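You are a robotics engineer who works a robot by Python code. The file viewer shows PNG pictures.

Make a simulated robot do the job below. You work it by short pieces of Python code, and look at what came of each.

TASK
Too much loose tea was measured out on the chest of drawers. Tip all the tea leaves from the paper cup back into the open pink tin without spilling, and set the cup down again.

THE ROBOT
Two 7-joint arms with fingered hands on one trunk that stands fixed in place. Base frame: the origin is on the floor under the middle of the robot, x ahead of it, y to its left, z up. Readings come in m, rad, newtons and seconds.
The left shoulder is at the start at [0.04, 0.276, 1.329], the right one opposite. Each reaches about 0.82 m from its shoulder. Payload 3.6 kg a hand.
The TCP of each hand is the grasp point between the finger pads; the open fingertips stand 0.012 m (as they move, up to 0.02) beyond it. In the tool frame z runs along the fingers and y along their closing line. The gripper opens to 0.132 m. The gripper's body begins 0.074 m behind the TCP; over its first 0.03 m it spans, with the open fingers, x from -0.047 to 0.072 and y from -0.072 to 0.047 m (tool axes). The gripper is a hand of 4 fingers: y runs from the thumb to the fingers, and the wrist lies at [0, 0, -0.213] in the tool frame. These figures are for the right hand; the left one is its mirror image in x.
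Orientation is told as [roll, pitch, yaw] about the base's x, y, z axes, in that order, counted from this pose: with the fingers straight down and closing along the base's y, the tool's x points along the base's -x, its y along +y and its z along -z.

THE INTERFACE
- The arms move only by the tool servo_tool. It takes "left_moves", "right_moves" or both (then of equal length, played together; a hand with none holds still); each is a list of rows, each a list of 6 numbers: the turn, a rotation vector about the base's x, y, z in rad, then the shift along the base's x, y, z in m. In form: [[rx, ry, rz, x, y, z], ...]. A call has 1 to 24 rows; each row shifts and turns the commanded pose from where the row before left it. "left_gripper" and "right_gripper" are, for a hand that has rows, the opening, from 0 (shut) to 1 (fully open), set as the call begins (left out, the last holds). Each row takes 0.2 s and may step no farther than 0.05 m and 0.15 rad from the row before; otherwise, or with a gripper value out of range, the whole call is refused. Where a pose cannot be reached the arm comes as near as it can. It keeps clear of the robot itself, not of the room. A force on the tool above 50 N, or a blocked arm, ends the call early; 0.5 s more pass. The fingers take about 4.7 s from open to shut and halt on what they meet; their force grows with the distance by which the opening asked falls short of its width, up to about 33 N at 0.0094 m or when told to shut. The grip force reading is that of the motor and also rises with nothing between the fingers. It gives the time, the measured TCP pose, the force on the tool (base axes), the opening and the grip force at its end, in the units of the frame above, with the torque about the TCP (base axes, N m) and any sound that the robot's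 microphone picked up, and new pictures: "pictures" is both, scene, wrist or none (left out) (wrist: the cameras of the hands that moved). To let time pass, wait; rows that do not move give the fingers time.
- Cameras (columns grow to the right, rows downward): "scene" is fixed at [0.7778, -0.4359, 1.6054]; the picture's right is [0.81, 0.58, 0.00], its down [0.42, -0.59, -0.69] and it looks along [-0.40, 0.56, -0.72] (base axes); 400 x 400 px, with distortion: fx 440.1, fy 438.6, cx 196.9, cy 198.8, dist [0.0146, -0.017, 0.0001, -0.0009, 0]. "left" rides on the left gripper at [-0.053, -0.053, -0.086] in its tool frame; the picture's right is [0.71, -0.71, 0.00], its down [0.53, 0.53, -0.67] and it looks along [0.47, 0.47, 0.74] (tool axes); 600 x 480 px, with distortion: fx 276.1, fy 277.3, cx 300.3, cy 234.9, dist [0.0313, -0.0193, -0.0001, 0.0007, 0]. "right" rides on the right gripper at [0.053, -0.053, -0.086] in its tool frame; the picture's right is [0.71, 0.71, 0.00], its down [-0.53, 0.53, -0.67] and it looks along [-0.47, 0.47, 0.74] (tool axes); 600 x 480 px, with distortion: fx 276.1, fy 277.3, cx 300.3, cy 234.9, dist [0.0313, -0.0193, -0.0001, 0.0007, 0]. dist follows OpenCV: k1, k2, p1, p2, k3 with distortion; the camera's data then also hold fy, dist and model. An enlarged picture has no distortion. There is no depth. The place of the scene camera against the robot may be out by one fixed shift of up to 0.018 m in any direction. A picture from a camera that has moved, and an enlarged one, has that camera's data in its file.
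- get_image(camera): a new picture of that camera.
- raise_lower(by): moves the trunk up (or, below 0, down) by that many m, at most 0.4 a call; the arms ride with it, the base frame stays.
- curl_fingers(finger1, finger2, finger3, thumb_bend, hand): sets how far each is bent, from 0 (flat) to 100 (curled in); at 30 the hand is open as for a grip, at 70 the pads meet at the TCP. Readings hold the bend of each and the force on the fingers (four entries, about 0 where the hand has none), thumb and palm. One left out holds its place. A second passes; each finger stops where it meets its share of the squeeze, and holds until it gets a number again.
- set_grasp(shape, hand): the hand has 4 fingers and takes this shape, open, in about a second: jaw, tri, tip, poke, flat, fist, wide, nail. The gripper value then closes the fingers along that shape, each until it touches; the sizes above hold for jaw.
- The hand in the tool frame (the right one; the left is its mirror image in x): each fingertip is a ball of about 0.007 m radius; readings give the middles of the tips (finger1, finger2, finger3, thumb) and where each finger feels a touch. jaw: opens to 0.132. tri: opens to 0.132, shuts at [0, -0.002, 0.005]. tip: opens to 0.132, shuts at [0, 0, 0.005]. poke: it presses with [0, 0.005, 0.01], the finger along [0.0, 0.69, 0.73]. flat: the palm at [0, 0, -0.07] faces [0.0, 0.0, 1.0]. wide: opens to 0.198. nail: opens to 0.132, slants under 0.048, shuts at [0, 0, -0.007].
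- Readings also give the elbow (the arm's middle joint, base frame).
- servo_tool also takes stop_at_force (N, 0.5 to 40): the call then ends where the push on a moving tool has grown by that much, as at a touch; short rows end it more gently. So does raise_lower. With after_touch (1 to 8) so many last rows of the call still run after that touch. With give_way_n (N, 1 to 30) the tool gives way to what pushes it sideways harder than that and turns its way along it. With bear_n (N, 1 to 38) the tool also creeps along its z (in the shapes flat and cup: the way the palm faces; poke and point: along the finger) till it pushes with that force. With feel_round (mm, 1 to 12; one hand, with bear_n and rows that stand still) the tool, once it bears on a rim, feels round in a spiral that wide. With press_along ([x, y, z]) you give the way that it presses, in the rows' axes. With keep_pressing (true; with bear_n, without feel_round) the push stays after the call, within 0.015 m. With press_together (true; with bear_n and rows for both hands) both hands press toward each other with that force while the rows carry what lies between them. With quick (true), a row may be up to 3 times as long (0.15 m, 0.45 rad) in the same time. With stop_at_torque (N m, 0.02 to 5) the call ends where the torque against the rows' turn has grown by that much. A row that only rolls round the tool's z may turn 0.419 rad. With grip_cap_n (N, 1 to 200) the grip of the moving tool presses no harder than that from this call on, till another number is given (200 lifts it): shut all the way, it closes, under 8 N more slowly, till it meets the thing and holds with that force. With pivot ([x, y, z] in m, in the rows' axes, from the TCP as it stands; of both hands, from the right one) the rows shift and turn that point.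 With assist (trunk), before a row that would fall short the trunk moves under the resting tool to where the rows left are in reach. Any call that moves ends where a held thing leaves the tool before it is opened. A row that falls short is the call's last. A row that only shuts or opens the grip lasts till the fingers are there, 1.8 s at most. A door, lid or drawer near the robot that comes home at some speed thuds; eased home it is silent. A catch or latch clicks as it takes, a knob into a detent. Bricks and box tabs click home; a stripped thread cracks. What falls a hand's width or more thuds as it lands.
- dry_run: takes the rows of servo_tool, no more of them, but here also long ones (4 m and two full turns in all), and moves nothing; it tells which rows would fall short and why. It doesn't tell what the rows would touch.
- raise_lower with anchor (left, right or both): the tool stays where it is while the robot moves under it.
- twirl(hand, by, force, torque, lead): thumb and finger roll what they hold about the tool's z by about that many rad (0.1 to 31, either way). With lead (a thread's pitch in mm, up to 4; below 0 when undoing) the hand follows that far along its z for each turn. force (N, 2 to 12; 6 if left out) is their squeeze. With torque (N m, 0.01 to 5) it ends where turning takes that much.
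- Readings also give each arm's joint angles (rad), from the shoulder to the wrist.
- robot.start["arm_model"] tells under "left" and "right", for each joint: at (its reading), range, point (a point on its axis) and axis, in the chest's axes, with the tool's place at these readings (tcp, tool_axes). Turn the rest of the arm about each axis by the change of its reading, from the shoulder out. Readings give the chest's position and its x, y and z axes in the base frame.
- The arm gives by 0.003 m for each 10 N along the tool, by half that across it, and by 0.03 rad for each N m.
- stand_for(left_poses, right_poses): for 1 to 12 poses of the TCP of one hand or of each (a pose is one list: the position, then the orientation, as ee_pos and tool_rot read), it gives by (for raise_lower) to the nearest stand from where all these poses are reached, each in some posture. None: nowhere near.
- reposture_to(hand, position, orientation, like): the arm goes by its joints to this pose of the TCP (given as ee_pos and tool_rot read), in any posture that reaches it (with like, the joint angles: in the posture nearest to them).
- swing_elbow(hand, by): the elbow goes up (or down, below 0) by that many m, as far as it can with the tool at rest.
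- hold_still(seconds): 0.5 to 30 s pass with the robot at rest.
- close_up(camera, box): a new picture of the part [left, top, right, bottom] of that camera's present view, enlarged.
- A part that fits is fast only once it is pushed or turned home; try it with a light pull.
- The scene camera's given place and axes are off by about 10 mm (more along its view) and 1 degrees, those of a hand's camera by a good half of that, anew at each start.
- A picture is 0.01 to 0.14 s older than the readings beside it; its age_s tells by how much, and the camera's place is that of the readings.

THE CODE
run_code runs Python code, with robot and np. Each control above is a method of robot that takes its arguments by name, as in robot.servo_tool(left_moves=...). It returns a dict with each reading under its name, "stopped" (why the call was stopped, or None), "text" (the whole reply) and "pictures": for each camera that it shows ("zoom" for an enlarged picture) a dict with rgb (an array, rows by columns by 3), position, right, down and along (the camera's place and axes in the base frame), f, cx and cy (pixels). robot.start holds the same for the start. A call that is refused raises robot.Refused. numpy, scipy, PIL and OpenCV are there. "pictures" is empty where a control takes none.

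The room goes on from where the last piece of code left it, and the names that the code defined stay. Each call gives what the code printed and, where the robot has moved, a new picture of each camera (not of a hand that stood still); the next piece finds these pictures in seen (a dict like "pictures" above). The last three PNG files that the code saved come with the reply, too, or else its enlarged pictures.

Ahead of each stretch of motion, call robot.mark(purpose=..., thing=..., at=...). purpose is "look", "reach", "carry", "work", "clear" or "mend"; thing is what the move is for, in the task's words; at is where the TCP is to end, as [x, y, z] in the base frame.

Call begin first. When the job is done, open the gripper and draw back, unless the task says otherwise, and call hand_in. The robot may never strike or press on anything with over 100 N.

Request:
begin()

```text
The code runs in /workdir/runs/start0.
t: 0.0
left_ee_pos: [0.4742, 0.1262, 1.2686]
left_tool_rot: [0.0, 0.0, 0.0]
left_force: [-0.1, -0.1, 0.2]
left_torque: [0.01, -0.01, -0.01]
left_gripper_width: 0.1317
left_gripper_force: 0.1
left_shape: jaw
left_bend: [30.0, 30.0, 30.0, 30.0]
left_finger forces: [0.0, 0.1, 0.0, 0.0, 0.1, 0.0]
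left_fingertips: [[-0.0729, 0.0002, 0.0048], [-0.0007, 0.0735, 0.0051], [0.0738, -0.0002, 0.0048], [0.0002, -0.0727, 0.0048]]
left_joint angles: [1.756, 0.77, -1.213, 1.484, -1.288, 1.752, -0.449]
left_elbow: [0.3241, 0.3678, 1.4247]
right_ee_pos: [0.4128, -0.1826, 1.2186]
right_tool_rot: [-0.001, 0.002, 0.001]
right_force: [0.4, -0.5, 0.1]
right_torque: [-0.02, 0.0, 0.01]
right_gripper_width: 0.1318
right_gripper_force: 0.1
right_shape: jaw
right_bend: [30.0, 30.0, 30.0, 30.0]
right_finger forces: [0.0, 0.0, 0.0, 0.1, 0.0, 0.1]
right_fingertips: [[0.0719, 0.0006, 0.0057], [0.0004, 0.0715, 0.0053], [-0.0724, 0.0004, 0.0046], [-0.0002, -0.0735, 0.0048]]
right_joint angles: [1.419, 0.918, -0.916, 1.894, 1.728, -1.859, -0.279]
right_elbow: [0.3079, -0.4388, 1.3489]
trunk travel left (down, up): [-0.582, 0.094]
chest position: [0.0015, -0.0, 1.3051]
chest axes: [[1.0, -0.0005, -0.0031], [0.0005, 1.0, 0.0], [0.0031, 0.0, 1.0]]
at 0 s; pictures: scene, right, left
```

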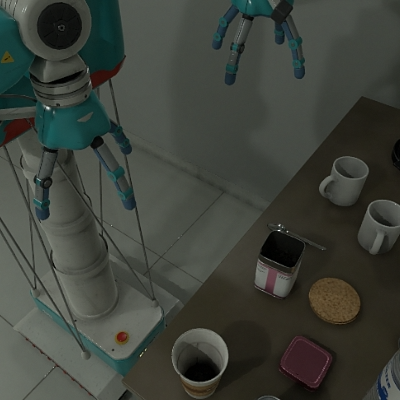

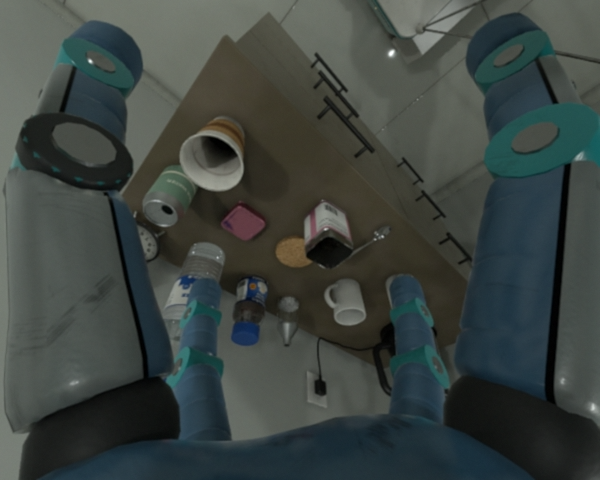

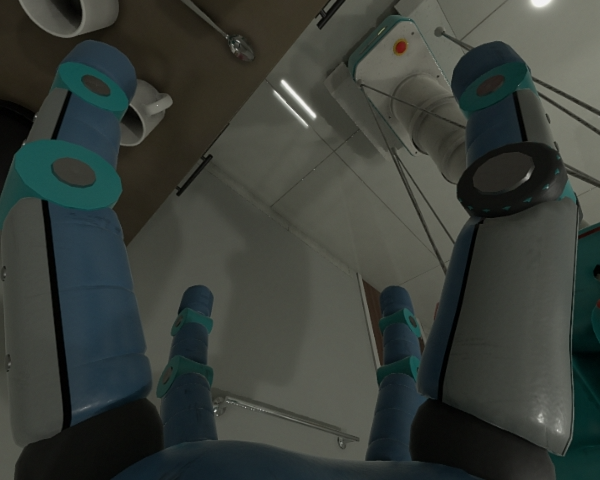

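```python
import json, cv2
from PIL import Image
S=robot.start
print(S.keys())
for k,p in S['pictures'].items():
    print(k,{a:(b if a!='rgb' else b.shape) for a,b in p.items()})
print(json.dumps(S['arm_model'],default=lambda o:np.array(o).tolist()))
z1=robot.close_up(camera='scene',box=[150,300,250,400])
z2=robot.close_up(camera='scene',box=[235,215,335,315])
z3=robot.close_up(camera='right',box=[130,90,400,360])
for z in (z1,z2,z3):
    print({a:(b if a!='rgb' else b.shape) for a,b in z['pictures']['zoom'].items()})
```

```text
dict_keys(['stopped', 'text', 't', 'left_ee_pos', 'left_tool_rot', 'left_force', 'left_torque', 'left_gripper_width', 'left_gripper_force', 'left_shape', 'left_bend', 'left_finger forces', 'left_fingertips', 'left_joint angles', 'left_elbow', 'right_ee_pos', 'right_tool_rot', 'right_force', 'right_torque', 'right_gripper_width', 'right_gripper_force', 'right_shape', 'right_bend', 'right_finger forces', 'right_fingertips', 'right_joint angles', 'right_elbow', 'trunk travel left (down, up)', 'chest position', 'chest axes', 'pictures', 'arm_model'])
scene {'position': array([ 0.7778, -0.4359,  1.6054]), 'right': array([0.8117, 0.584 , 0.    ]), 'down': array([ 0.4229, -0.5877, -0.6898]), 'along': array([-0.4029,  0.5599, -0.724 ]), 'f': 440.1, 'cx': 196.9, 'cy': 198.8, 'fy': 438.6, 'dist': array([ 0.0146, -0.017 ,  0.0001, -0.0009,  0.    ]), 'model': 'radial', 'age_s': 0.077, 'rgb': (400, 400, 3)}
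right {'position': array([ 0.359 , -0.2371,  1.3041]), 'right': array([-0.7079,  0.7063,  0.001 ]), 'down': array([0.5265, 0.5267, 0.6673]), 'along': array([ 0.4709,  0.473 , -0.7447]), 'f': 276.1, 'cx': 300.3, 'cy': 234.9, 'fy': 277.3, 'dist': array([ 0.0313, -0.0193, -0.0001,  0.0007,  0.    ]), 'model': 'radial', 'age_s': 0.049, 'rgb': (480, 600, 3)}
left {'position': array([0.5269, 0.0742, 1.3554]), 'right': array([-0.706 , -0.7082,  0.0009]), 'down': array([-0.526 ,  0.5252,  0.669 ]), 'along': array([-0.4743,  0.4718, -0.7433]), 'f': 276.1, 'cx': 300.3, 'cy': 234.9, 'fy': 277.3, 'dist': array([ 0.0313, -0.0193, -0.0001,  0.0007,  0.    ]), 'model': 'radial', 'age_s': 0.049, 'rgb': (480, 600, 3)}
{"left": {"at": [1.75667, 0.77039, -1.213, 1.48353, -1.2877, 1.75214, -0.44907], "range": [[-1.15192, 2.96706], [-0.40143, 2.56563], [-2.56563, 2.56563], [0.03491, 2.51327], [-2.86234, 2.86234], [-2.00713, 2.00713], [-3.00197, 3.00197]], "point": [[0.0187, 0.2146, 0.0015], [0.0385, 0.2756, 0.0243], [0.1204, 0.3116, 0.0516], [0.322, 0.3686, 0.12], [0.3859, 0.3005, 0.1449], [0.4696, 0.1271, 0.1806], [0.4698, 0.127, 0.1256]], "axis": [[0.0003, -0.9553, -0.2955], [-0.1857, -0.2904, 0.9387], [-0.8758, -0.3843, -0.2921], [0.33, -0.0349, -0.9433], [-0.4274, 0.8855, -0.1823], [0.9004, 0.4351, 0.0027], [-0.0033, 0.0006, 1.0]], "slides": [false, false, false, false, false, false, false], "tcp": [0.4703, 0.127, -0.0323], "tool_axes": [[-1.0, -0.001, -0.0033], [-0.001, 1.0, -0.0006], [0.0033, -0.0006, -1.0]]}, "right": {"at": [1.41843, 0.91892, -0.91543, 1.89368, 1.72753, -1.8586, -0.27908], "range": [[-1.15192, 2.96706], [-0.40143, 2.56563], [-2.56563, 2.56563], [0.03491, 2.51327], [-2.86234, 2.86234], [-2.00713, 2.00713], [-3.00197, 3.00197]], "point": [[0.0187, -0.2146, 0.0015], [0.0386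, -0.2776, 0.0178], [0.1139, -0.3328, 0.0229], [0.3057, -0.4393, 0.044], [0.3573, -0.3635, 0.0747], [0.4088, -0.183, 0.1305], [0.4089, -0.183, 0.0755]], "axis": [[-0.0003, -0.9553, 0.2955], [-0.1508, -0.2921, -0.9444], [0.805, -0.5907, 0.0542], [-0.2301, -0.2268, 0.9464], [0.2631, 0.9218, 0.2848], [0.9614, -0.2752, 0.0028], [0.003, 0.0003, -1.0]], "slides": [false, false, false, false, false, false, false], "tcp": [0.4094, -0.1829, -0.0824], "tool_axes": [[-1.0, -0.0003, -0.003], [-0.0003, 1.0, 0.0003], [0.003, 0.0003, -1.0]]}}
{'position': array([ 0.7778, -0.4359,  1.6054]), 'right': array([0.8117, 0.584 , 0.    ]), 'down': array([ 0.4229, -0.5877, -0.6898]), 'along': array([-0.4029,  0.5599, -0.724 ]), 'f': 1760.1, 'cx': 187.4, 'cy': -405.7, 'age_s': 0.077, 'rgb': (400, 400, 3)}
{'position': array([ 0.7778, -0.4359,  1.6054]), 'right': array([0.8117, 0.584 , 0.    ]), 'down': array([ 0.4229, -0.5877, -0.6898]), 'along': array([-0.4029,  0.5599, -0.724 ]), 'f': 1755.7, 'cx': -151.5, 'cy': -64.9, 'age_s': 0.077, 'rgb': (400, 400, 3)}
{'position': array([ 0.359 , -0.2371,  1.3041]), 'right': array([-0.7079,  0.7063,  0.001 ]), 'down': array([0.5265, 0.5267, 0.6673]), 'along': array([ 0.4709,  0.473 , -0.7447]), 'f': 495.0, 'cx': 362.5, 'cy': 256.7, 'age_s': 0.049, 'rgb': (479, 600, 3)}
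at 0 s; pictures: 002_zoom.png, 003_zoom.png, 004_zoom.png
```

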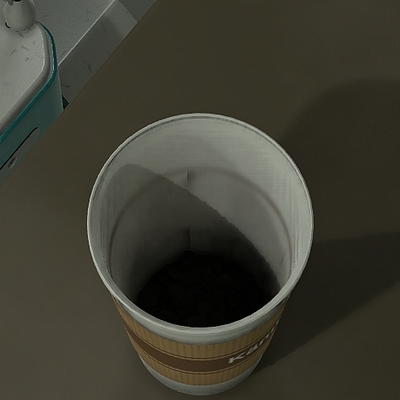

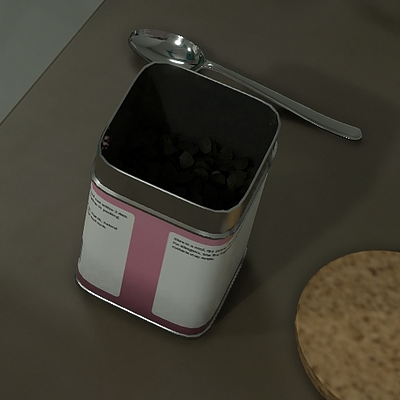

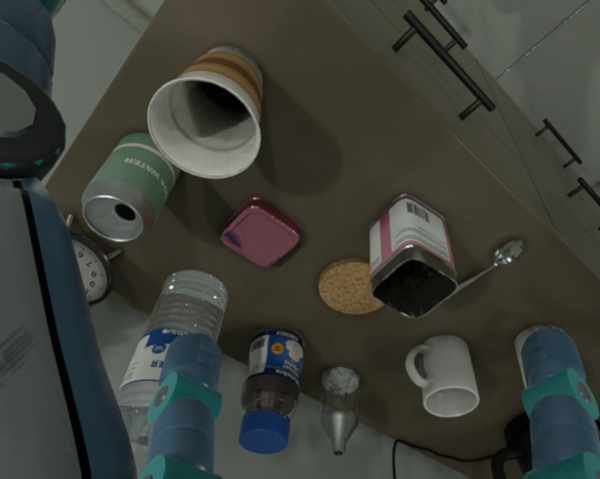

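```python
Z={}
def zoom(name,cam,box,gain=1.0,save=True,scale=2):
    z=robot.close_up(camera=cam,box=box)['pictures']['zoom']
    Z[name]=z
    if save:
        im=(np.clip((z['rgb']/255.)**(1/gain),0,1)*255).astype(np.uint8)
        im=cv2.resize(im,None,fx=scale,fy=scale,interpolation=cv2.INTER_CUBIC)
        Image.fromarray(im).save(name+'.png')
    return z
Z['s_cup']=z1['pictures']['zoom'];Z['s_tin']=z2['pictures']['zoom']
zoom('r_cup','right',[160,105,272,195],1.5)
zoom('r_tin','right',[275,190,387,280],1.5)
zoom('s_all','scene',[100,100,400,400],1.5)
```

```text
at 0 s; pictures: r_cup.png, r_tin.png, s_all.png
```

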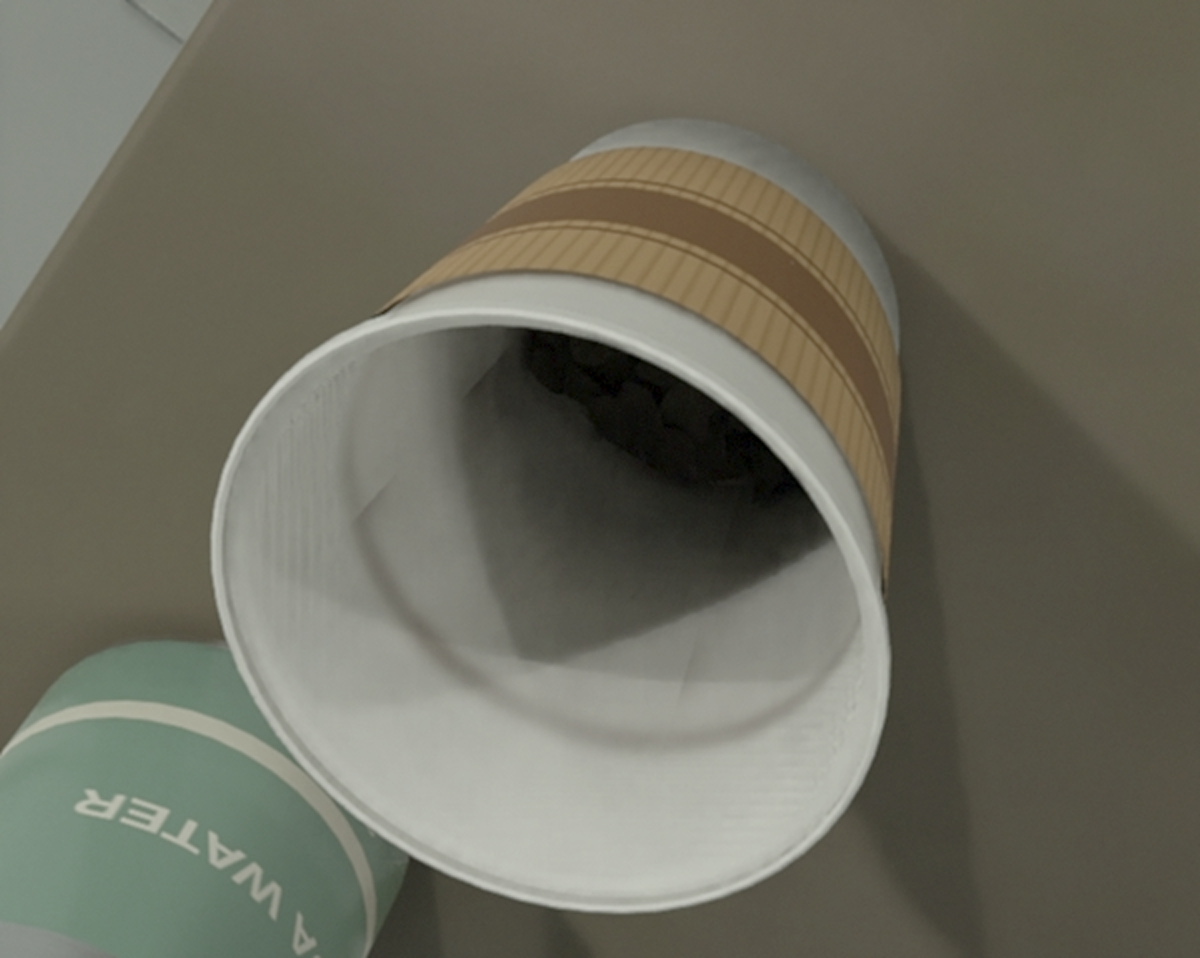

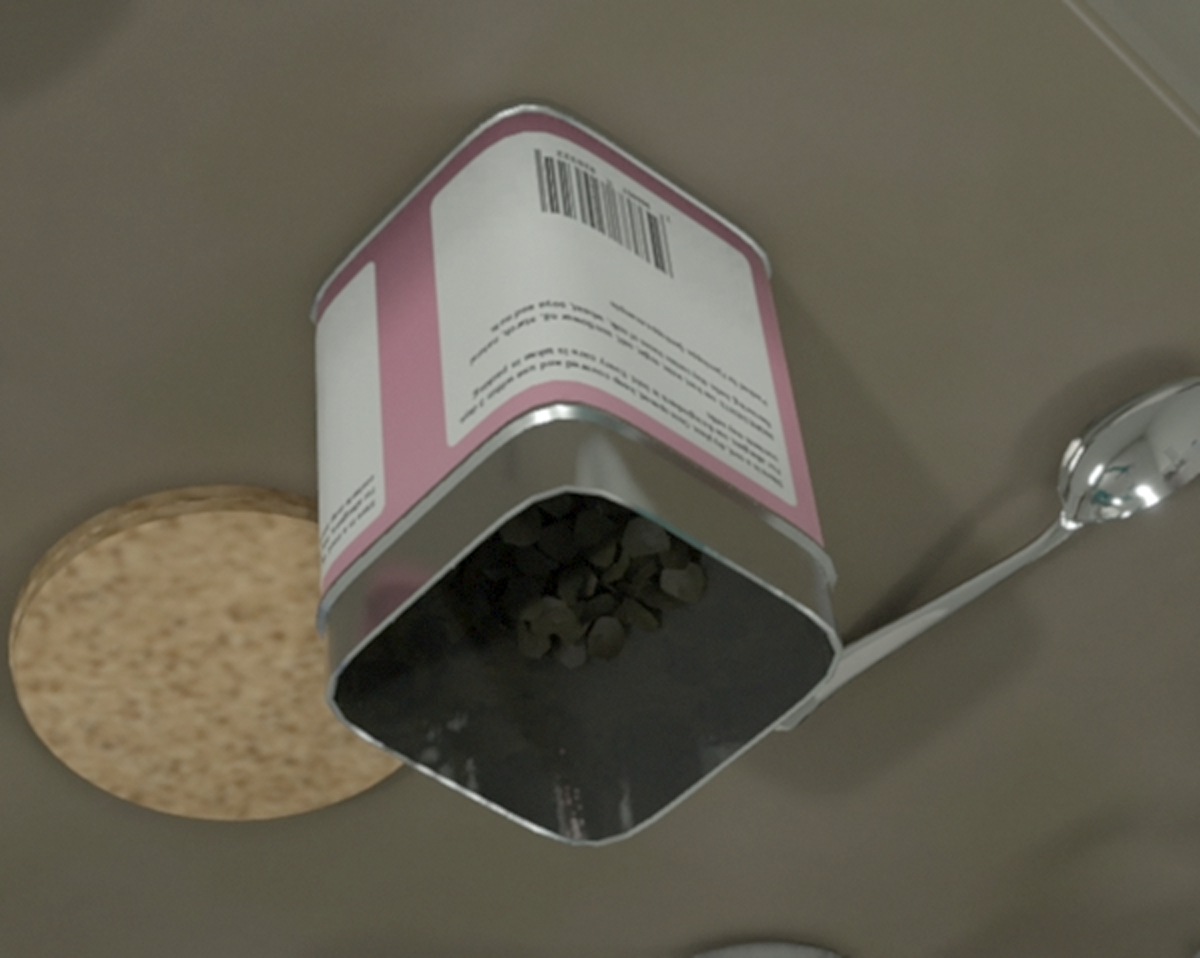

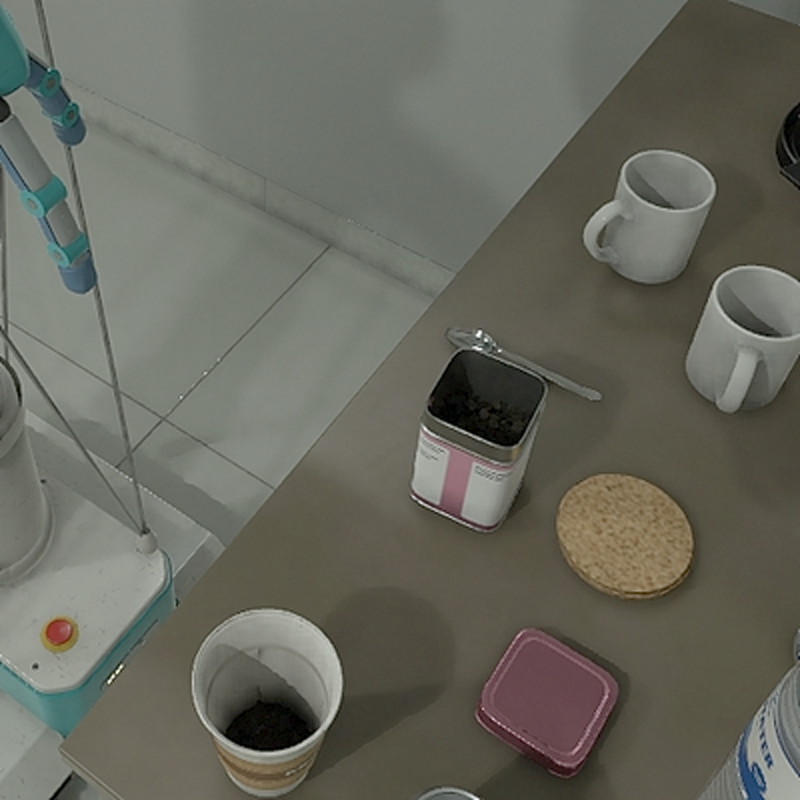

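```python
from scipy.optimize import least_squares
from scipy.spatial.transform import Rotation as Rot
def ray(c,u,v):
    fy=c.get('fy',c['f'])
    if 'dist' in c:
        K=np.array([[c['f'],0,c['cx']],[0,fy,c['cy']],[0,0,1.]])
        x,y=cv2.undistortPoints(np.array([[[u,v]]],float),K,np.array(c['dist'],float))[0,0]
    else: x,y=(u-c['cx'])/c['f'],(v-c['cy'])/fy
    d=x*c['right']+y*c['down']+c['along']
    return np.array(c['position']),d/np.linalg.norm(d)
def proj(c,P):
    P=np.atleast_2d(P)-c['position']
    x=P@c['right']/(P@c['along']);y=P@c['down']/(P@c['along'])
    if 'dist' in c:
        k1,k2,p1,p2,k3=c['dist'];r2=x*x+y*y;s=1+k1*r2+k2*r2*r2
        x,y=x*s+2*p1*x*y+p2*(r2+2*x*x),y*s+p1*(r2+2*y*y)+2*p2*x*y
    return np.stack([c['cx']+c['f']*x,c['cy']+c.get('fy',c['f'])*y],1)
def onz(c,u,v,z):
    o,d=ray(c,u,v);return o+d*(z-o[2])/d[2]
def tri(*obs):
    A=np.zeros((3,3));b=np.zeros(3);R=[]
    for c,u,v in obs:
        o,d=ray(c,u,v);M=np.eye(3)-np.outer(d,d);A+=M;b+=M@o;R.append((o,d))
    P=np.linalg.solve(A,b)
    return P.round(4),[round(float(np.linalg.norm(np.cross(P-o,d))),4) for o,d in R]
h=lambda p:[((a+.5)/2-.5,(b+.5)/2-.5) for a,b in p]
cup_r=h([(212,550),(240,435),(300,360),(380,318),(480,307),(600,325),(700,368),(800,455),(865,560),(890,670),(865,780),(790,860),(700,903),(610,912),(500,893),(400,850),(300,765),(235,660)])
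cup_s=[(87,220),(96,180),(120,146),(160,120),(200,113),(245,122),(285,152),(307,187),(314,225),(304,270),(275,309),(240,329),(200,336),(160,329),(120,303),(95,263)]
def circ(P):
    A=np.c_[2*P[:,:2],np.ones(len(P))];s=np.linalg.lstsq(A,(P[:,:2]**2).sum(1),rcond=None)[0]
    r=np.sqrt(s[2]+s[0]**2+s[1]**2);return s[:2].round(4),round(r,4),round(np.std(np.linalg.norm(P[:,:2]-s[:2],axis=1)),5)
for z in np.arange(0.90,1.06,0.01):
    print(round(z,3),circ(np.array([onz(Z['r_cup'],*p,z) for p in cup_r])),circ(np.array([onz(Z['s_cup'],*p,z) for p in cup_s])))
tin_r=h([(570,488),(840,648),(590,845),(329,697)])
tin_s=[(101,165),(151,64),(279,113),(232,212)]
for a,b in zip(tin_r,tin_s): print('tin',tri((Z['r_tin'],*a),(Z['s_tin'],*b)))
print('tinbase',tri((Z['r_tin'],*h([(525,104)])[0]),(Z['s_tin'],78,283)))
sc=S['pictures']['scene'];rc=S['pictures']['right'];lc=S['pictures']['left']
print('corner',tri((rc,225,35),(sc,123,380)))
print('spoon',tri((rc,381,233),(sc,277,228),(lc,241,48)))
print('coaster',tri((Z['r_tin'],*h([(235,665)])[0]),(Z['s_all'],*h([(625,533)])[0])))
```

```text
0.9 (array([ 0.6082, -0.1865]), np.float64(0.0493), np.float64(0.00022)) (array([ 0.5982, -0.1772]), np.float64(0.0472), np.float64(0.0003))
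0.91 (array([ 0.602 , -0.1877]), np.float64(0.048), np.float64(0.00022)) (array([ 0.6008, -0.1809]), np.float64(0.0465), np.float64(0.00029))
0.92 (array([ 0.5958, -0.189 ]), np.float64(0.0468), np.float64(0.00021)) (array([ 0.6033, -0.1845]), np.float64(0.0458), np.float64(0.00029))
0.93 (array([ 0.5897, -0.1902]), np.float64(0.0456), np.float64(0.00021)) (array([ 0.6059, -0.1882]), np.float64(0.0451), np.float64(0.00029))
0.94 (array([ 0.5835, -0.1915]), np.float64(0.0444), np.float64(0.0002)) (array([ 0.6084, -0.1919]), np.float64(0.0445), np.float64(0.00028))
0.95 (array([ 0.5773, -0.1927]), np.float64(0.0432), np.float64(0.0002)) (array([ 0.611 , -0.1955]), np.float64(0.0438), np.float64(0.00028))
0.96 (array([ 0.5712, -0.194 ]), np.float64(0.042), np.float64(0.00019)) (array([ 0.6135, -0.1992]), np.float64(0.0431), np.float64(0.00027))
0.97 (array([ 0.565 , -0.1952]), np.float64(0.0407), np.float64(0.00018)) (array([ 0.6161, -0.2029]), np.float64(0.0425), np.float64(0.00027))
0.98 (array([ 0.5588, -0.1965]), np.float64(0.0395), np.float64(0.00018)) (array([ 0.6186, -0.2065]), np.float64(0.0418), np.float64(0.00027))
0.99 (array([ 0.5527, -0.1977]), np.float64(0.0383), np.float64(0.00017)) (array([ 0.6211, -0.2102]), np.float64(0.0411), np.float64(0.00026))
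1.0 (array([ 0.5465, -0.199 ]), np.float64(0.0371), np.float64(0.00017)) (array([ 0.6237, -0.2139]), np.float64(0.0405), np.float64(0.00026))
1.01 (array([ 0.5403, -0.2002]), np.float64(0.0359), np.float64(0.00016)) (array([ 0.6262, -0.2175]), np.float64(0.0398), np.float64(0.00025))
1.02 (array([ 0.5342, -0.2015]), np.float64(0.0346), np.float64(0.00016)) (array([ 0.6288, -0.2212]), np.float64(0.0391), np.float64(0.00025))
1.03 (array([ 0.528 , -0.2028]), np.float64(0.0334), np.float64(0.00015)) (array([ 0.6313, -0.2249]), np.float64(0.0385), np.float64(0.00024))
1.04 (array([ 0.5218, -0.204 ]), np.float64(0.0322), np.float64(0.00015)) (array([ 0.6339, -0.2285]), np.float64(0.0378), np.float64(0.00024))
1.05 (array([ 0.5157, -0.2053]), np.float64(0.031), np.float64(0.00014)) (array([ 0.6364, -0.2322]), np.float64(0.0371), np.float64(0.00024))
1.06 (array([ 0.5095, -0.2065]), np.float64(0.0298), np.float64(0.00013)) (array([ 0.639 , -0.2359]), np.float64(0.0365), np.float64(0.00023))
tin (array([0.5773, 0.0579, 0.8995]), [0.0019, 0.0019])
tin (array([0.5669, 0.1257, 0.902 ]), [0.0007, 0.0007])
tin (array([0.6358, 0.1317, 0.906 ]), [0.0005, 0.0005])
tin (array([0.6441, 0.0645, 0.9049]), [0.0001, 0.0001])
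tinbase (array([0.5749, 0.0573, 0.7849]), [0.002, 0.002])
corner (array([ 0.482 , -0.2677,  0.7978]), [0.0089, 0.0089])
spoon (array([0.5381, 0.2059, 0.8103]), [0.0073, 0.0074, 0.0069])
coaster (array([0.7298, 0.1216, 0.7964]), [0.0005, 0.0005])
at 0 s; pictures: none, as the robot has not moved
```

```python
zoom('s_leaves','scene',[167,325,234,392],2.6)
zoom('s_hand','scene',[0,60,170,230],1.6,scale=2.5)
zoom('s_lhand','scene',[200,0,320,120],1.6,scale=2)
```

```text
at 0 s; pictures: s_leaves.png, s_hand.png, s_lhand.png
```

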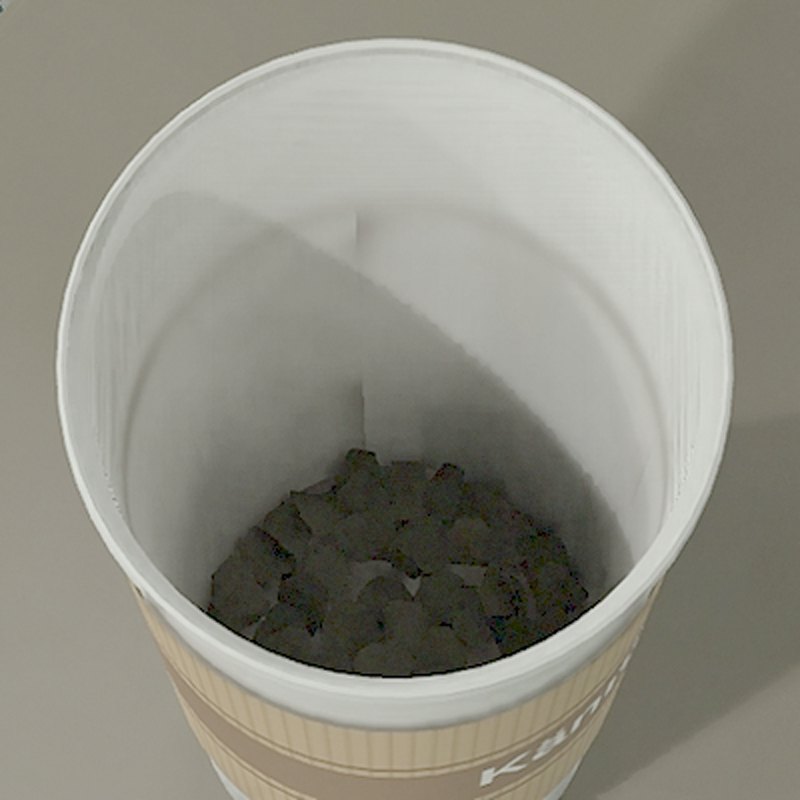

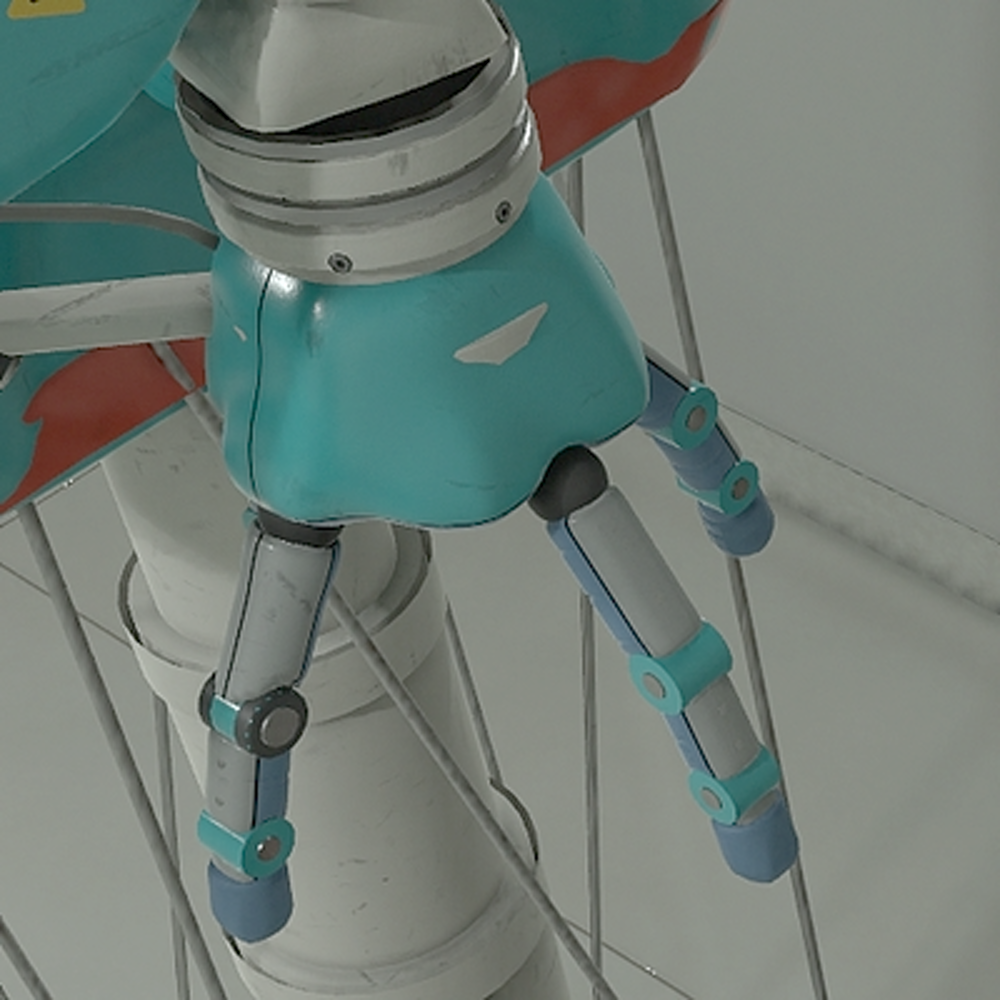

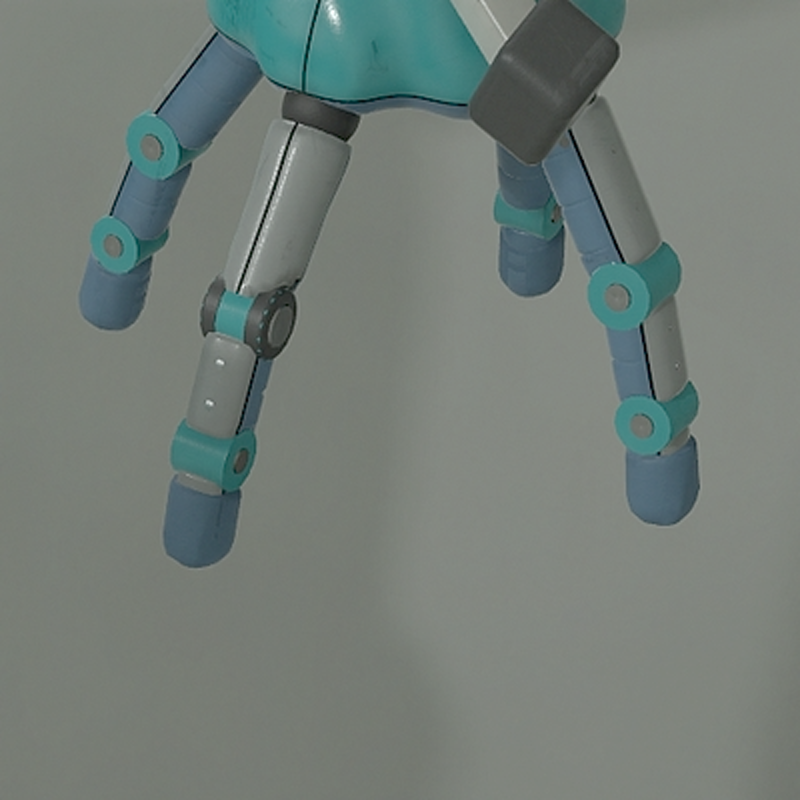

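```python
R0=np.diag([-1.,1,-1])
def Rt(rpy): return Rot.from_euler('xyz',rpy).as_matrix()@R0
def rpy(R): return Rot.from_matrix(R@R0.T).as_euler('xyz')
def tips(r,hand): return np.array(r[hand+'_ee_pos'])+np.array(r[hand+'_fingertips'])@Rt(r[hand+'_tool_rot']).T
print(proj(Z['s_hand'],tips(S,'right'))*2.5+.75)
print(proj(Z['s_lhand'],tips(S,'left'))*2+.5)
# finger joints of the left hand in their planes
def onplane(c,u,v,n,d):
    o,r=ray(c,u,v);n=np.array(n,float);return o+r*(d-o@n)/(r@n)
for p in [(575,105),(635,288),(657,415),(662,492)]:
    print((onplane(Z['s_lhand'],p[0]/2,p[1]/2,[0,1,0],0.1262)-S['left_ee_pos']).round(4))
for p in [(570,483),(682,667),(733,785),(757,845)]:
    print((onplane(Z['s_hand'],p[0]/2.5,p[1]/2.5,[0,1,0],-0.1826)-S['right_ee_pos']).round(4))
zoom('s_tin2','scene',[243,226,318,301],1.8)
zoom('l_spoon','left',[170,0,350,144],1.6)
zoom('r_spoon','right',[320,190,432,280],1.6)
```

```text
[[269.92478298 545.27197274]
 [704.48611092 501.05860373]
 [730.76242489 803.46020766]
 [226.02660633 866.17720235]]
[[611.73823355 465.52972359]
 [486.59837382 252.27980711]
 [ 69.51099838 282.67685944]
 [158.57305418 504.67555622]]
[0.0514 0.     0.0709]
[0.0714 0.     0.0367]
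[0.0814 0.     0.0103]
[ 0.0859  0.     -0.0069]
[ 0.0425 -0.      0.0673]
[ 0.0655 -0.      0.0309]
[ 0.0748 -0.      0.0024]
[ 0.0791 -0.     -0.0132]
at 0 s; pictures: s_tin2.png, l_spoon.png, r_spoon.png
```

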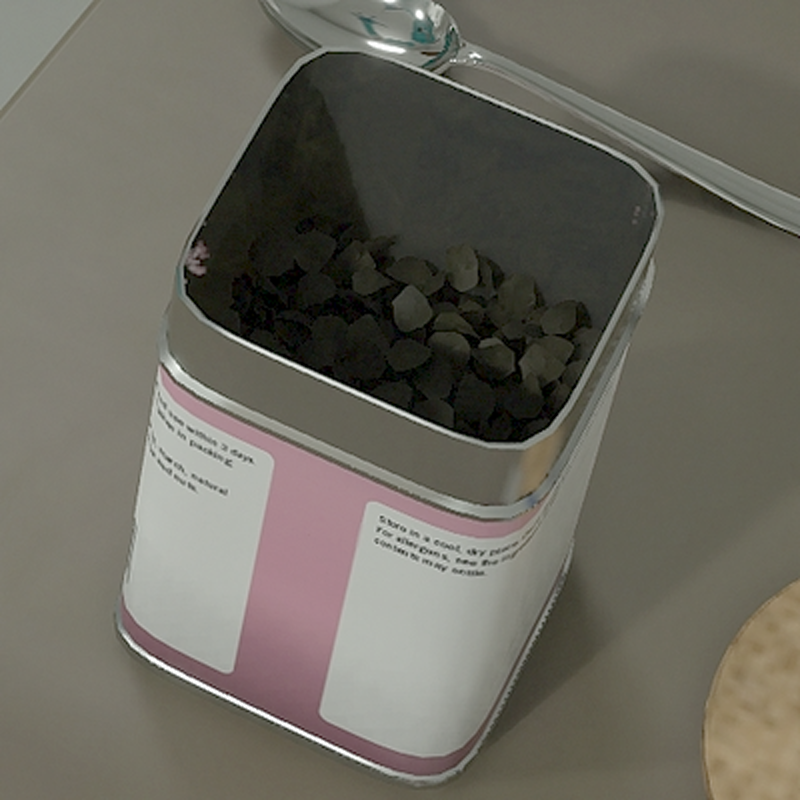

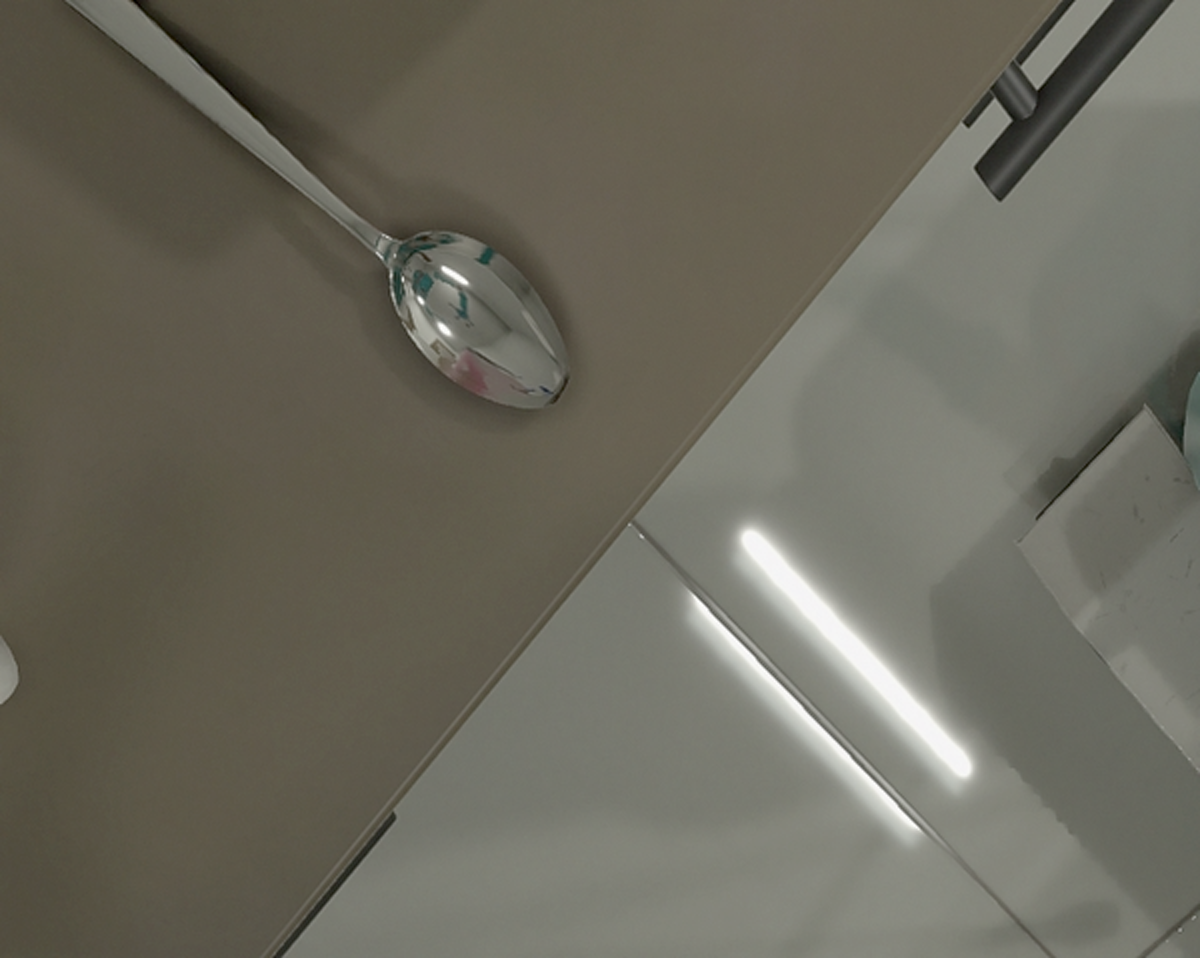

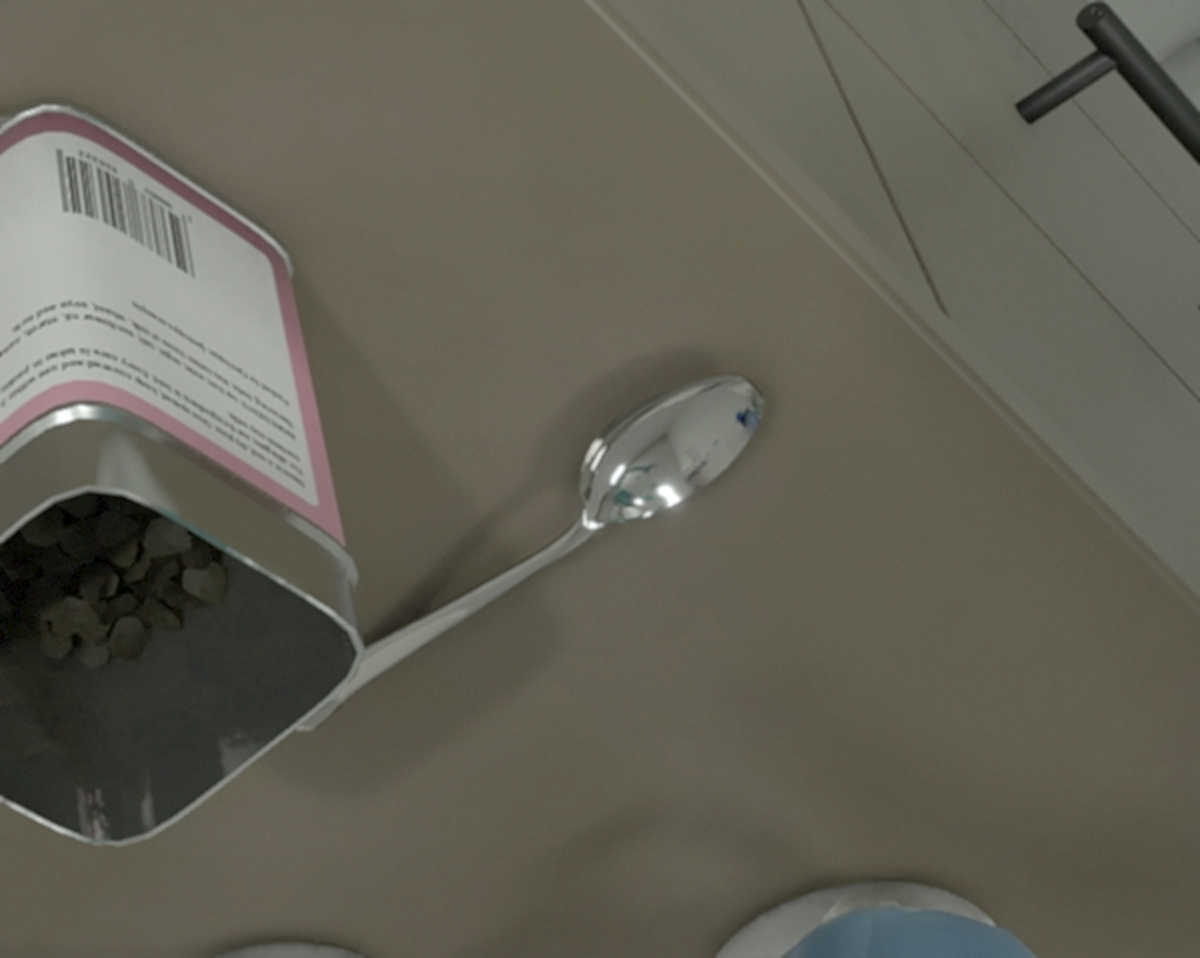

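```python
def corr(c,e):
    c=dict(c);M=np.stack([c['right'],c['down'],c['along']],1)
    c['position']=np.array(c['position'])+M@e[:3]
    M=M@Rot.from_rotvec(e[3:]).as_matrix()
    c['right'],c['down'],c['along']=M.T
    return c
def hs(p,s): return [((a+.5)/s-.5,(b+.5)/s-.5) for a,b in p]
known=[]  # cam,name,px,P,sigma(m)
tr=tips(S,'right');tl=tips(S,'left')
for i,p in zip([1,2,3],hs([(742,525),(758,843),(250,901)],2.5)): known.append((Z['s_hand'],'s',p,tr[i],0.0012))
for i,p in zip([0,1,2,3],hs([(662,490),(530,266),(111,299),(200,532)],2)): known.append((Z['s_lhand'],'s',p,tl[i],0.0012))
curves=[('cuprim',Z['r_cup'],'r',cup_r),('cuprim',Z['s_cup'],'s',cup_s),
 ('cupbot',Z['r_cup'],'r',h([(600,138),(640,122),(690,118),(750,130),(810,165),(860,215),(890,275)])),
 ('cupbot',Z['s_cup'],'s',[(160,381),(180,391),(200,395),(220,392),(240,382)]),
 ('tinrim',Z['r_tin'],'r',h([(570,488),(620,502),(700,547),(800,605),(842,648),(825,683),(740,753),(650,824),(590,846),(540,833),(450,786),(360,736),(328,697),(345,658),(420,592),(500,520)])),
 ('tinrim',Z['s_tin2'],'s',h([(177,280),(190,235),(240,148),(290,68),(325,47),(370,51),(450,80),(540,116),(620,150),(663,205),(652,252),(610,335),(565,412),(520,447),(470,444),(380,405),(290,363),(205,320)])),
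 ('tinbot',Z['r_tin'],'r',h([(330,272),(400,204),(470,135),(525,103),(580,120),(660,172),(740,230)])),
 ('tinbot',Z['s_tin2'],'s',h([(115,630),(140,664),(220,702),(300,738),(380,773),(430,786),(465,773)]))]
pts=[[(Z['l_spoon'],'l',h([(393,252)])[0]),(Z['r_spoon'],'r',h([(592,522)])[0]),(Z['s_tin2'],'s',h([(462,55)])[0])],
     [(Z['l_spoon'],'l',h([(561,394)])[0]),(Z['r_spoon'],'r',h([(757,385)])[0]),(Z['s_tin'],'s',(130,38))],
     [(Z['r_tin'],'r',h([(450,445)])[0]),(Z['s_tin2'],'s',h([(273,455)])[0])],
     [(Z['r_tin'],'r',h([(374,263)])[0]),(Z['s_tin2'],'s',h([(320,715)])[0])],
     [(Z['r_tin'],'r',h([(432,203)])[0]),(Z['s_tin2'],'s',h([(233,672)])[0])]]
def sdsq(P,cx,cy,a,rc,yaw):
    d=P[:,:2]-[cx,cy];c,s=np.cos(yaw),np.sin(yaw)
    q=np.abs(np.c_[d@[c,s],d@[-s,c]])-(a-rc)
    return np.linalg.norm(np.maximum(q,0),axis=1)+np.minimum(q.max(1),0)-rc
names='cx cy cz cr crb tz tx ty tzz ta trc tyaw tab'.split()
def unpack(x): return {'s':x[0:6],'r':x[6:12],'l':x[12:18]},dict(zip(names,x[18:31])),x[31:].reshape(-1,3)
def res(x):
    E,g,PP=unpack(x);r=[]
    r+=list(E['s']/[.01,.01,.014,.012,.012,.012])
    for k in 'rl': r+=list(E[k]/[.004,.004,.005,.007,.007,.007])
    for c,n,p,P,s in known:
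        o,d=ray(corr(c,E[n]),*p);r+=list(np.cross(P-o,d)/s)
    for ob,P in zip(pts,PP):
        for c,n,p in ob:
            o,d=ray(corr(c,E[n]),*p);r+=list(np.cross(P-o,d)/0.001)
    for kind,c,n,ps in curves:
        cc=corr(c,E[n]);z={'cuprim':g['cz'],'cupbot':g['tz'],'tinrim':g['tzz'],'tinbot':g['tz']+.001}[kind]
        P=np.array([onz(cc,*p,z) for p in ps])
        if kind=='cuprim': f=lambda P:np.linalg.norm(P[:,:2]-[g['cx'],g['cy']],axis=1)-g['cr']
        if kind=='cupbot': f=lambda P:np.linalg.norm(P[:,:2]-[g['cx'],g['cy']],axis=1)-g['crb']
        if kind=='tinrim': f=lambda P:sdsq(P,g['tx'],g['ty'],g['ta'],g['trc'],g['tyaw'])
        if kind=='tinbot': f=lambda P:sdsq(P,g['tx'],g['ty'],g['tab'],g['trc']+g['tab']-g['ta'],g['tyaw'])
        e=f(P);N=np.c_[(f(P+[1e-5,0,0])-e)/1e-5,(f(P+[0,1e-5,0])-e)/1e-5]
        D=P-cc['position'];k=(N*D[:,:2]).sum(1)/D[:,2]
        r+=list(e/np.sqrt(1+k*k)/0.001)
    r.append((g['tab']-g['ta']-0.0015)/0.001)
    return np.array(r)
def BA():
    global E,G,XX
    x0=np.r_[np.zeros(18),.601,-.186,.917,.046,.03,.785,.606,.095,.903,.037,.012,.12,.039,np.concatenate([tri(*[(c,*p) for c,n,p in ob])[0] for ob in pts])]
    s=least_squares(res,x0,x_scale=0.01,loss='soft_l1')
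    sd=np.sqrt(np.diag(np.linalg.inv(s.jac.T@s.jac)))
    E,G,PP=unpack(s.x);XX=s.x
    print('cost',s.cost,len(s.fun),'max',np.abs(s.fun).max())
    for k in E: print(k,E[k].round(4))
    print({k:(round(float(v),4),round(float(d),4)) for (k,v),d in zip(G.items(),sd[18:31])});print(PP.round(4))
BA()
rcc=corr(rc,E['r']);scc=corr(sc,E['s']);z3c=corr(z3['pictures']['zoom'],E['r'])
print('corner',onz(rcc,225,35,G['tz']),onz(scc,123,380,G['tz']),'edge',onz(scc,362,97,G['tz']), 'right edge',onz(rcc,125,192,G['tz']))
print('can top',tri((z3c,113,215),(scc,268,410)),onz(z3c,113,215,G['tz']+.12))
print('lid',onz(z3c,260,235,G['tz']+.018),'bottle',onz(z3c,195,295,G['tz']+.01),'b2',onz(z3c,278,345,G['tz']),'mug',onz(z3c,450,402,G['tz']+.095))
```

```text
cost 9.29284130710291 170 max 1.6571393544867599
s [-0.0014 -0.0113  0.0057 -0.0066 -0.0104 -0.0033]
r [-0.0018  0.0028  0.0083 -0.0065 -0.0047  0.0028]
l [ 0.0005  0.0018  0.0021 -0.0038  0.001  -0.    ]
{'cx': (0.5952, 0.002), 'cy': (-0.1868, 0.0022), 'cz': (0.9327, 0.0059), 'cr': (0.045, 0.0005), 'crb': (0.0289, 0.001), 'tz': (0.8208, 0.0077), 'tx': (0.5987, 0.002), 'ty': (0.0756, 0.0044), 'tzz': (0.9313, 0.0062), 'ta': (0.0365, 0.0004), 'trc': (0.0133, 0.0012), 'tyaw': (0.1201, 0.0132), 'tab': (0.0381, 0.001)}
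[[0.5561 0.2    0.829 ]
 [0.5103 0.1956 0.8246]
 [0.5934 0.0376 0.9034]
 [0.6121 0.0395 0.8314]
 [0.594  0.0376 0.831 ]]
corner [ 0.48091106 -0.26855029  0.82083102] [ 0.48313834 -0.26451111  0.82083102] edge [0.48588306 0.82550536 0.82083102] right edge [ 0.84317971 -0.2636578   0.82083102]
can top (array([ 0.7232, -0.1993,  0.9393]), [0.0016, 0.0016]) [ 0.72085145 -0.20091511  0.94083102]
lid [ 0.72523984 -0.05145615  0.83883102] bottle [ 0.8812542  -0.04685512  0.83083102] b2 [0.89959578 0.11048484 0.82083102] mug [0.72429596 0.29831119 0.91583102]
at 0 s; pictures: none, as the robot has not moved
```

```python
def Rg(yaw,pitch,opt):
    y,p=np.radians([yaw,pitch]);z=np.array([np.cos(y)*np.cos(p),np.sin(y)*np.cos(p),-np.sin(p)])
    right=np.array([np.sin(y),-np.cos(y),0]);up=np.cross(right,z)
    c=up if opt=='top' else right
    d=np.cross(z,c);return np.stack([(c+d)/2**.5,(d-c)/2**.5,z],1)
def rows_of(poses):
    return [list(map(float,np.r_[Rot.from_matrix(b[1]@a[1].T).as_rotvec(),b[0]-a[0]])) for a,b in zip(poses[:-1],poses[1:])]
p0=np.array(S['right_ee_pos']);Rs=Rt(S['right_tool_rot'])
for opt in ('top','side'):
    R=Rg(7,4,opt);ax=np.array([np.cos(.122),np.sin(.122),0])
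    T=lambda a:Rot.from_rotvec(-ax*np.radians(a)).as_matrix()@R
    poses=[(p0,Rs),(np.array([.50,-.199,.885]),R),(np.array([.595,-.187,.874]),R),(np.array([.595,-.187,.92]),R),(np.array([.607,-.03,.95]),T(50)),(np.array([.607,.005,.99]),T(90)),(np.array([.604,.035,1.015]),T(120)),(np.array([.60,.07,1.02]),T(150))]
    r=robot.dry_run(right_moves=rows_of(poses));print(opt,r['text']);print({k:v for k,v in r.items() if k not in('text','pictures')})
```

```text
top right hand would fall short: row 6, 7 (row 6: the arm would meet the robot's body; short by 0.033 m and 0.454 rad; another posture of the arm reaches the last pose; with assist the robot looks for a place from which the rows are in reach)
right fingertips at the last pose, as now bent (base frame): [[0.598, 0.14, 1.004], [0.597, 0.088, 1.092], [0.608, 0.001, 1.041], [0.609, 0.052, 0.952]]
{'stopped': None, 'right hand would fall short': "row 6, 7 (row 6: the arm would meet the robot's body; short by 0.033 m and 0.454 rad; another posture of the arm reaches the last pose; with assist the robot looks for a place from which the rows are in reach)", 'right fingertips at the last pose, as now bent (base frame)': [[0.598, 0.14, 1.004], [0.597, 0.088, 1.092], [0.608, 0.001, 1.041], [0.609, 0.052, 0.952]]}
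side right hand would fall short: row 7 (row 7: the arm would meet the robot's body; short by 0.013 m and 0.209 rad; the last pose is in reach with the trunk moved by -0.05 m; with assist the robot looks for a place from which the rows are in reach)
right fingertips at the last pose, as now bent (base frame): [[0.597, 0.088, 1.092], [0.608, 0.001, 1.041], [0.609, 0.052, 0.953], [0.598, 0.14, 1.004]]
{'stopped': None, 'right hand would fall short': "row 7 (row 7: the arm would meet the robot's body; short by 0.013 m and 0.209 rad; the last pose is in reach with the trunk moved by -0.05 m; with assist the robot looks for a place from which the rows are in reach)", 'right fingertips at the last pose, as now bent (base frame)': [[0.597, 0.088, 1.092], [0.608, 0.001, 1.041], [0.609, 0.052, 0.953], [0.598, 0.14, 1.004]]}
at 0 s; pictures: scene
```

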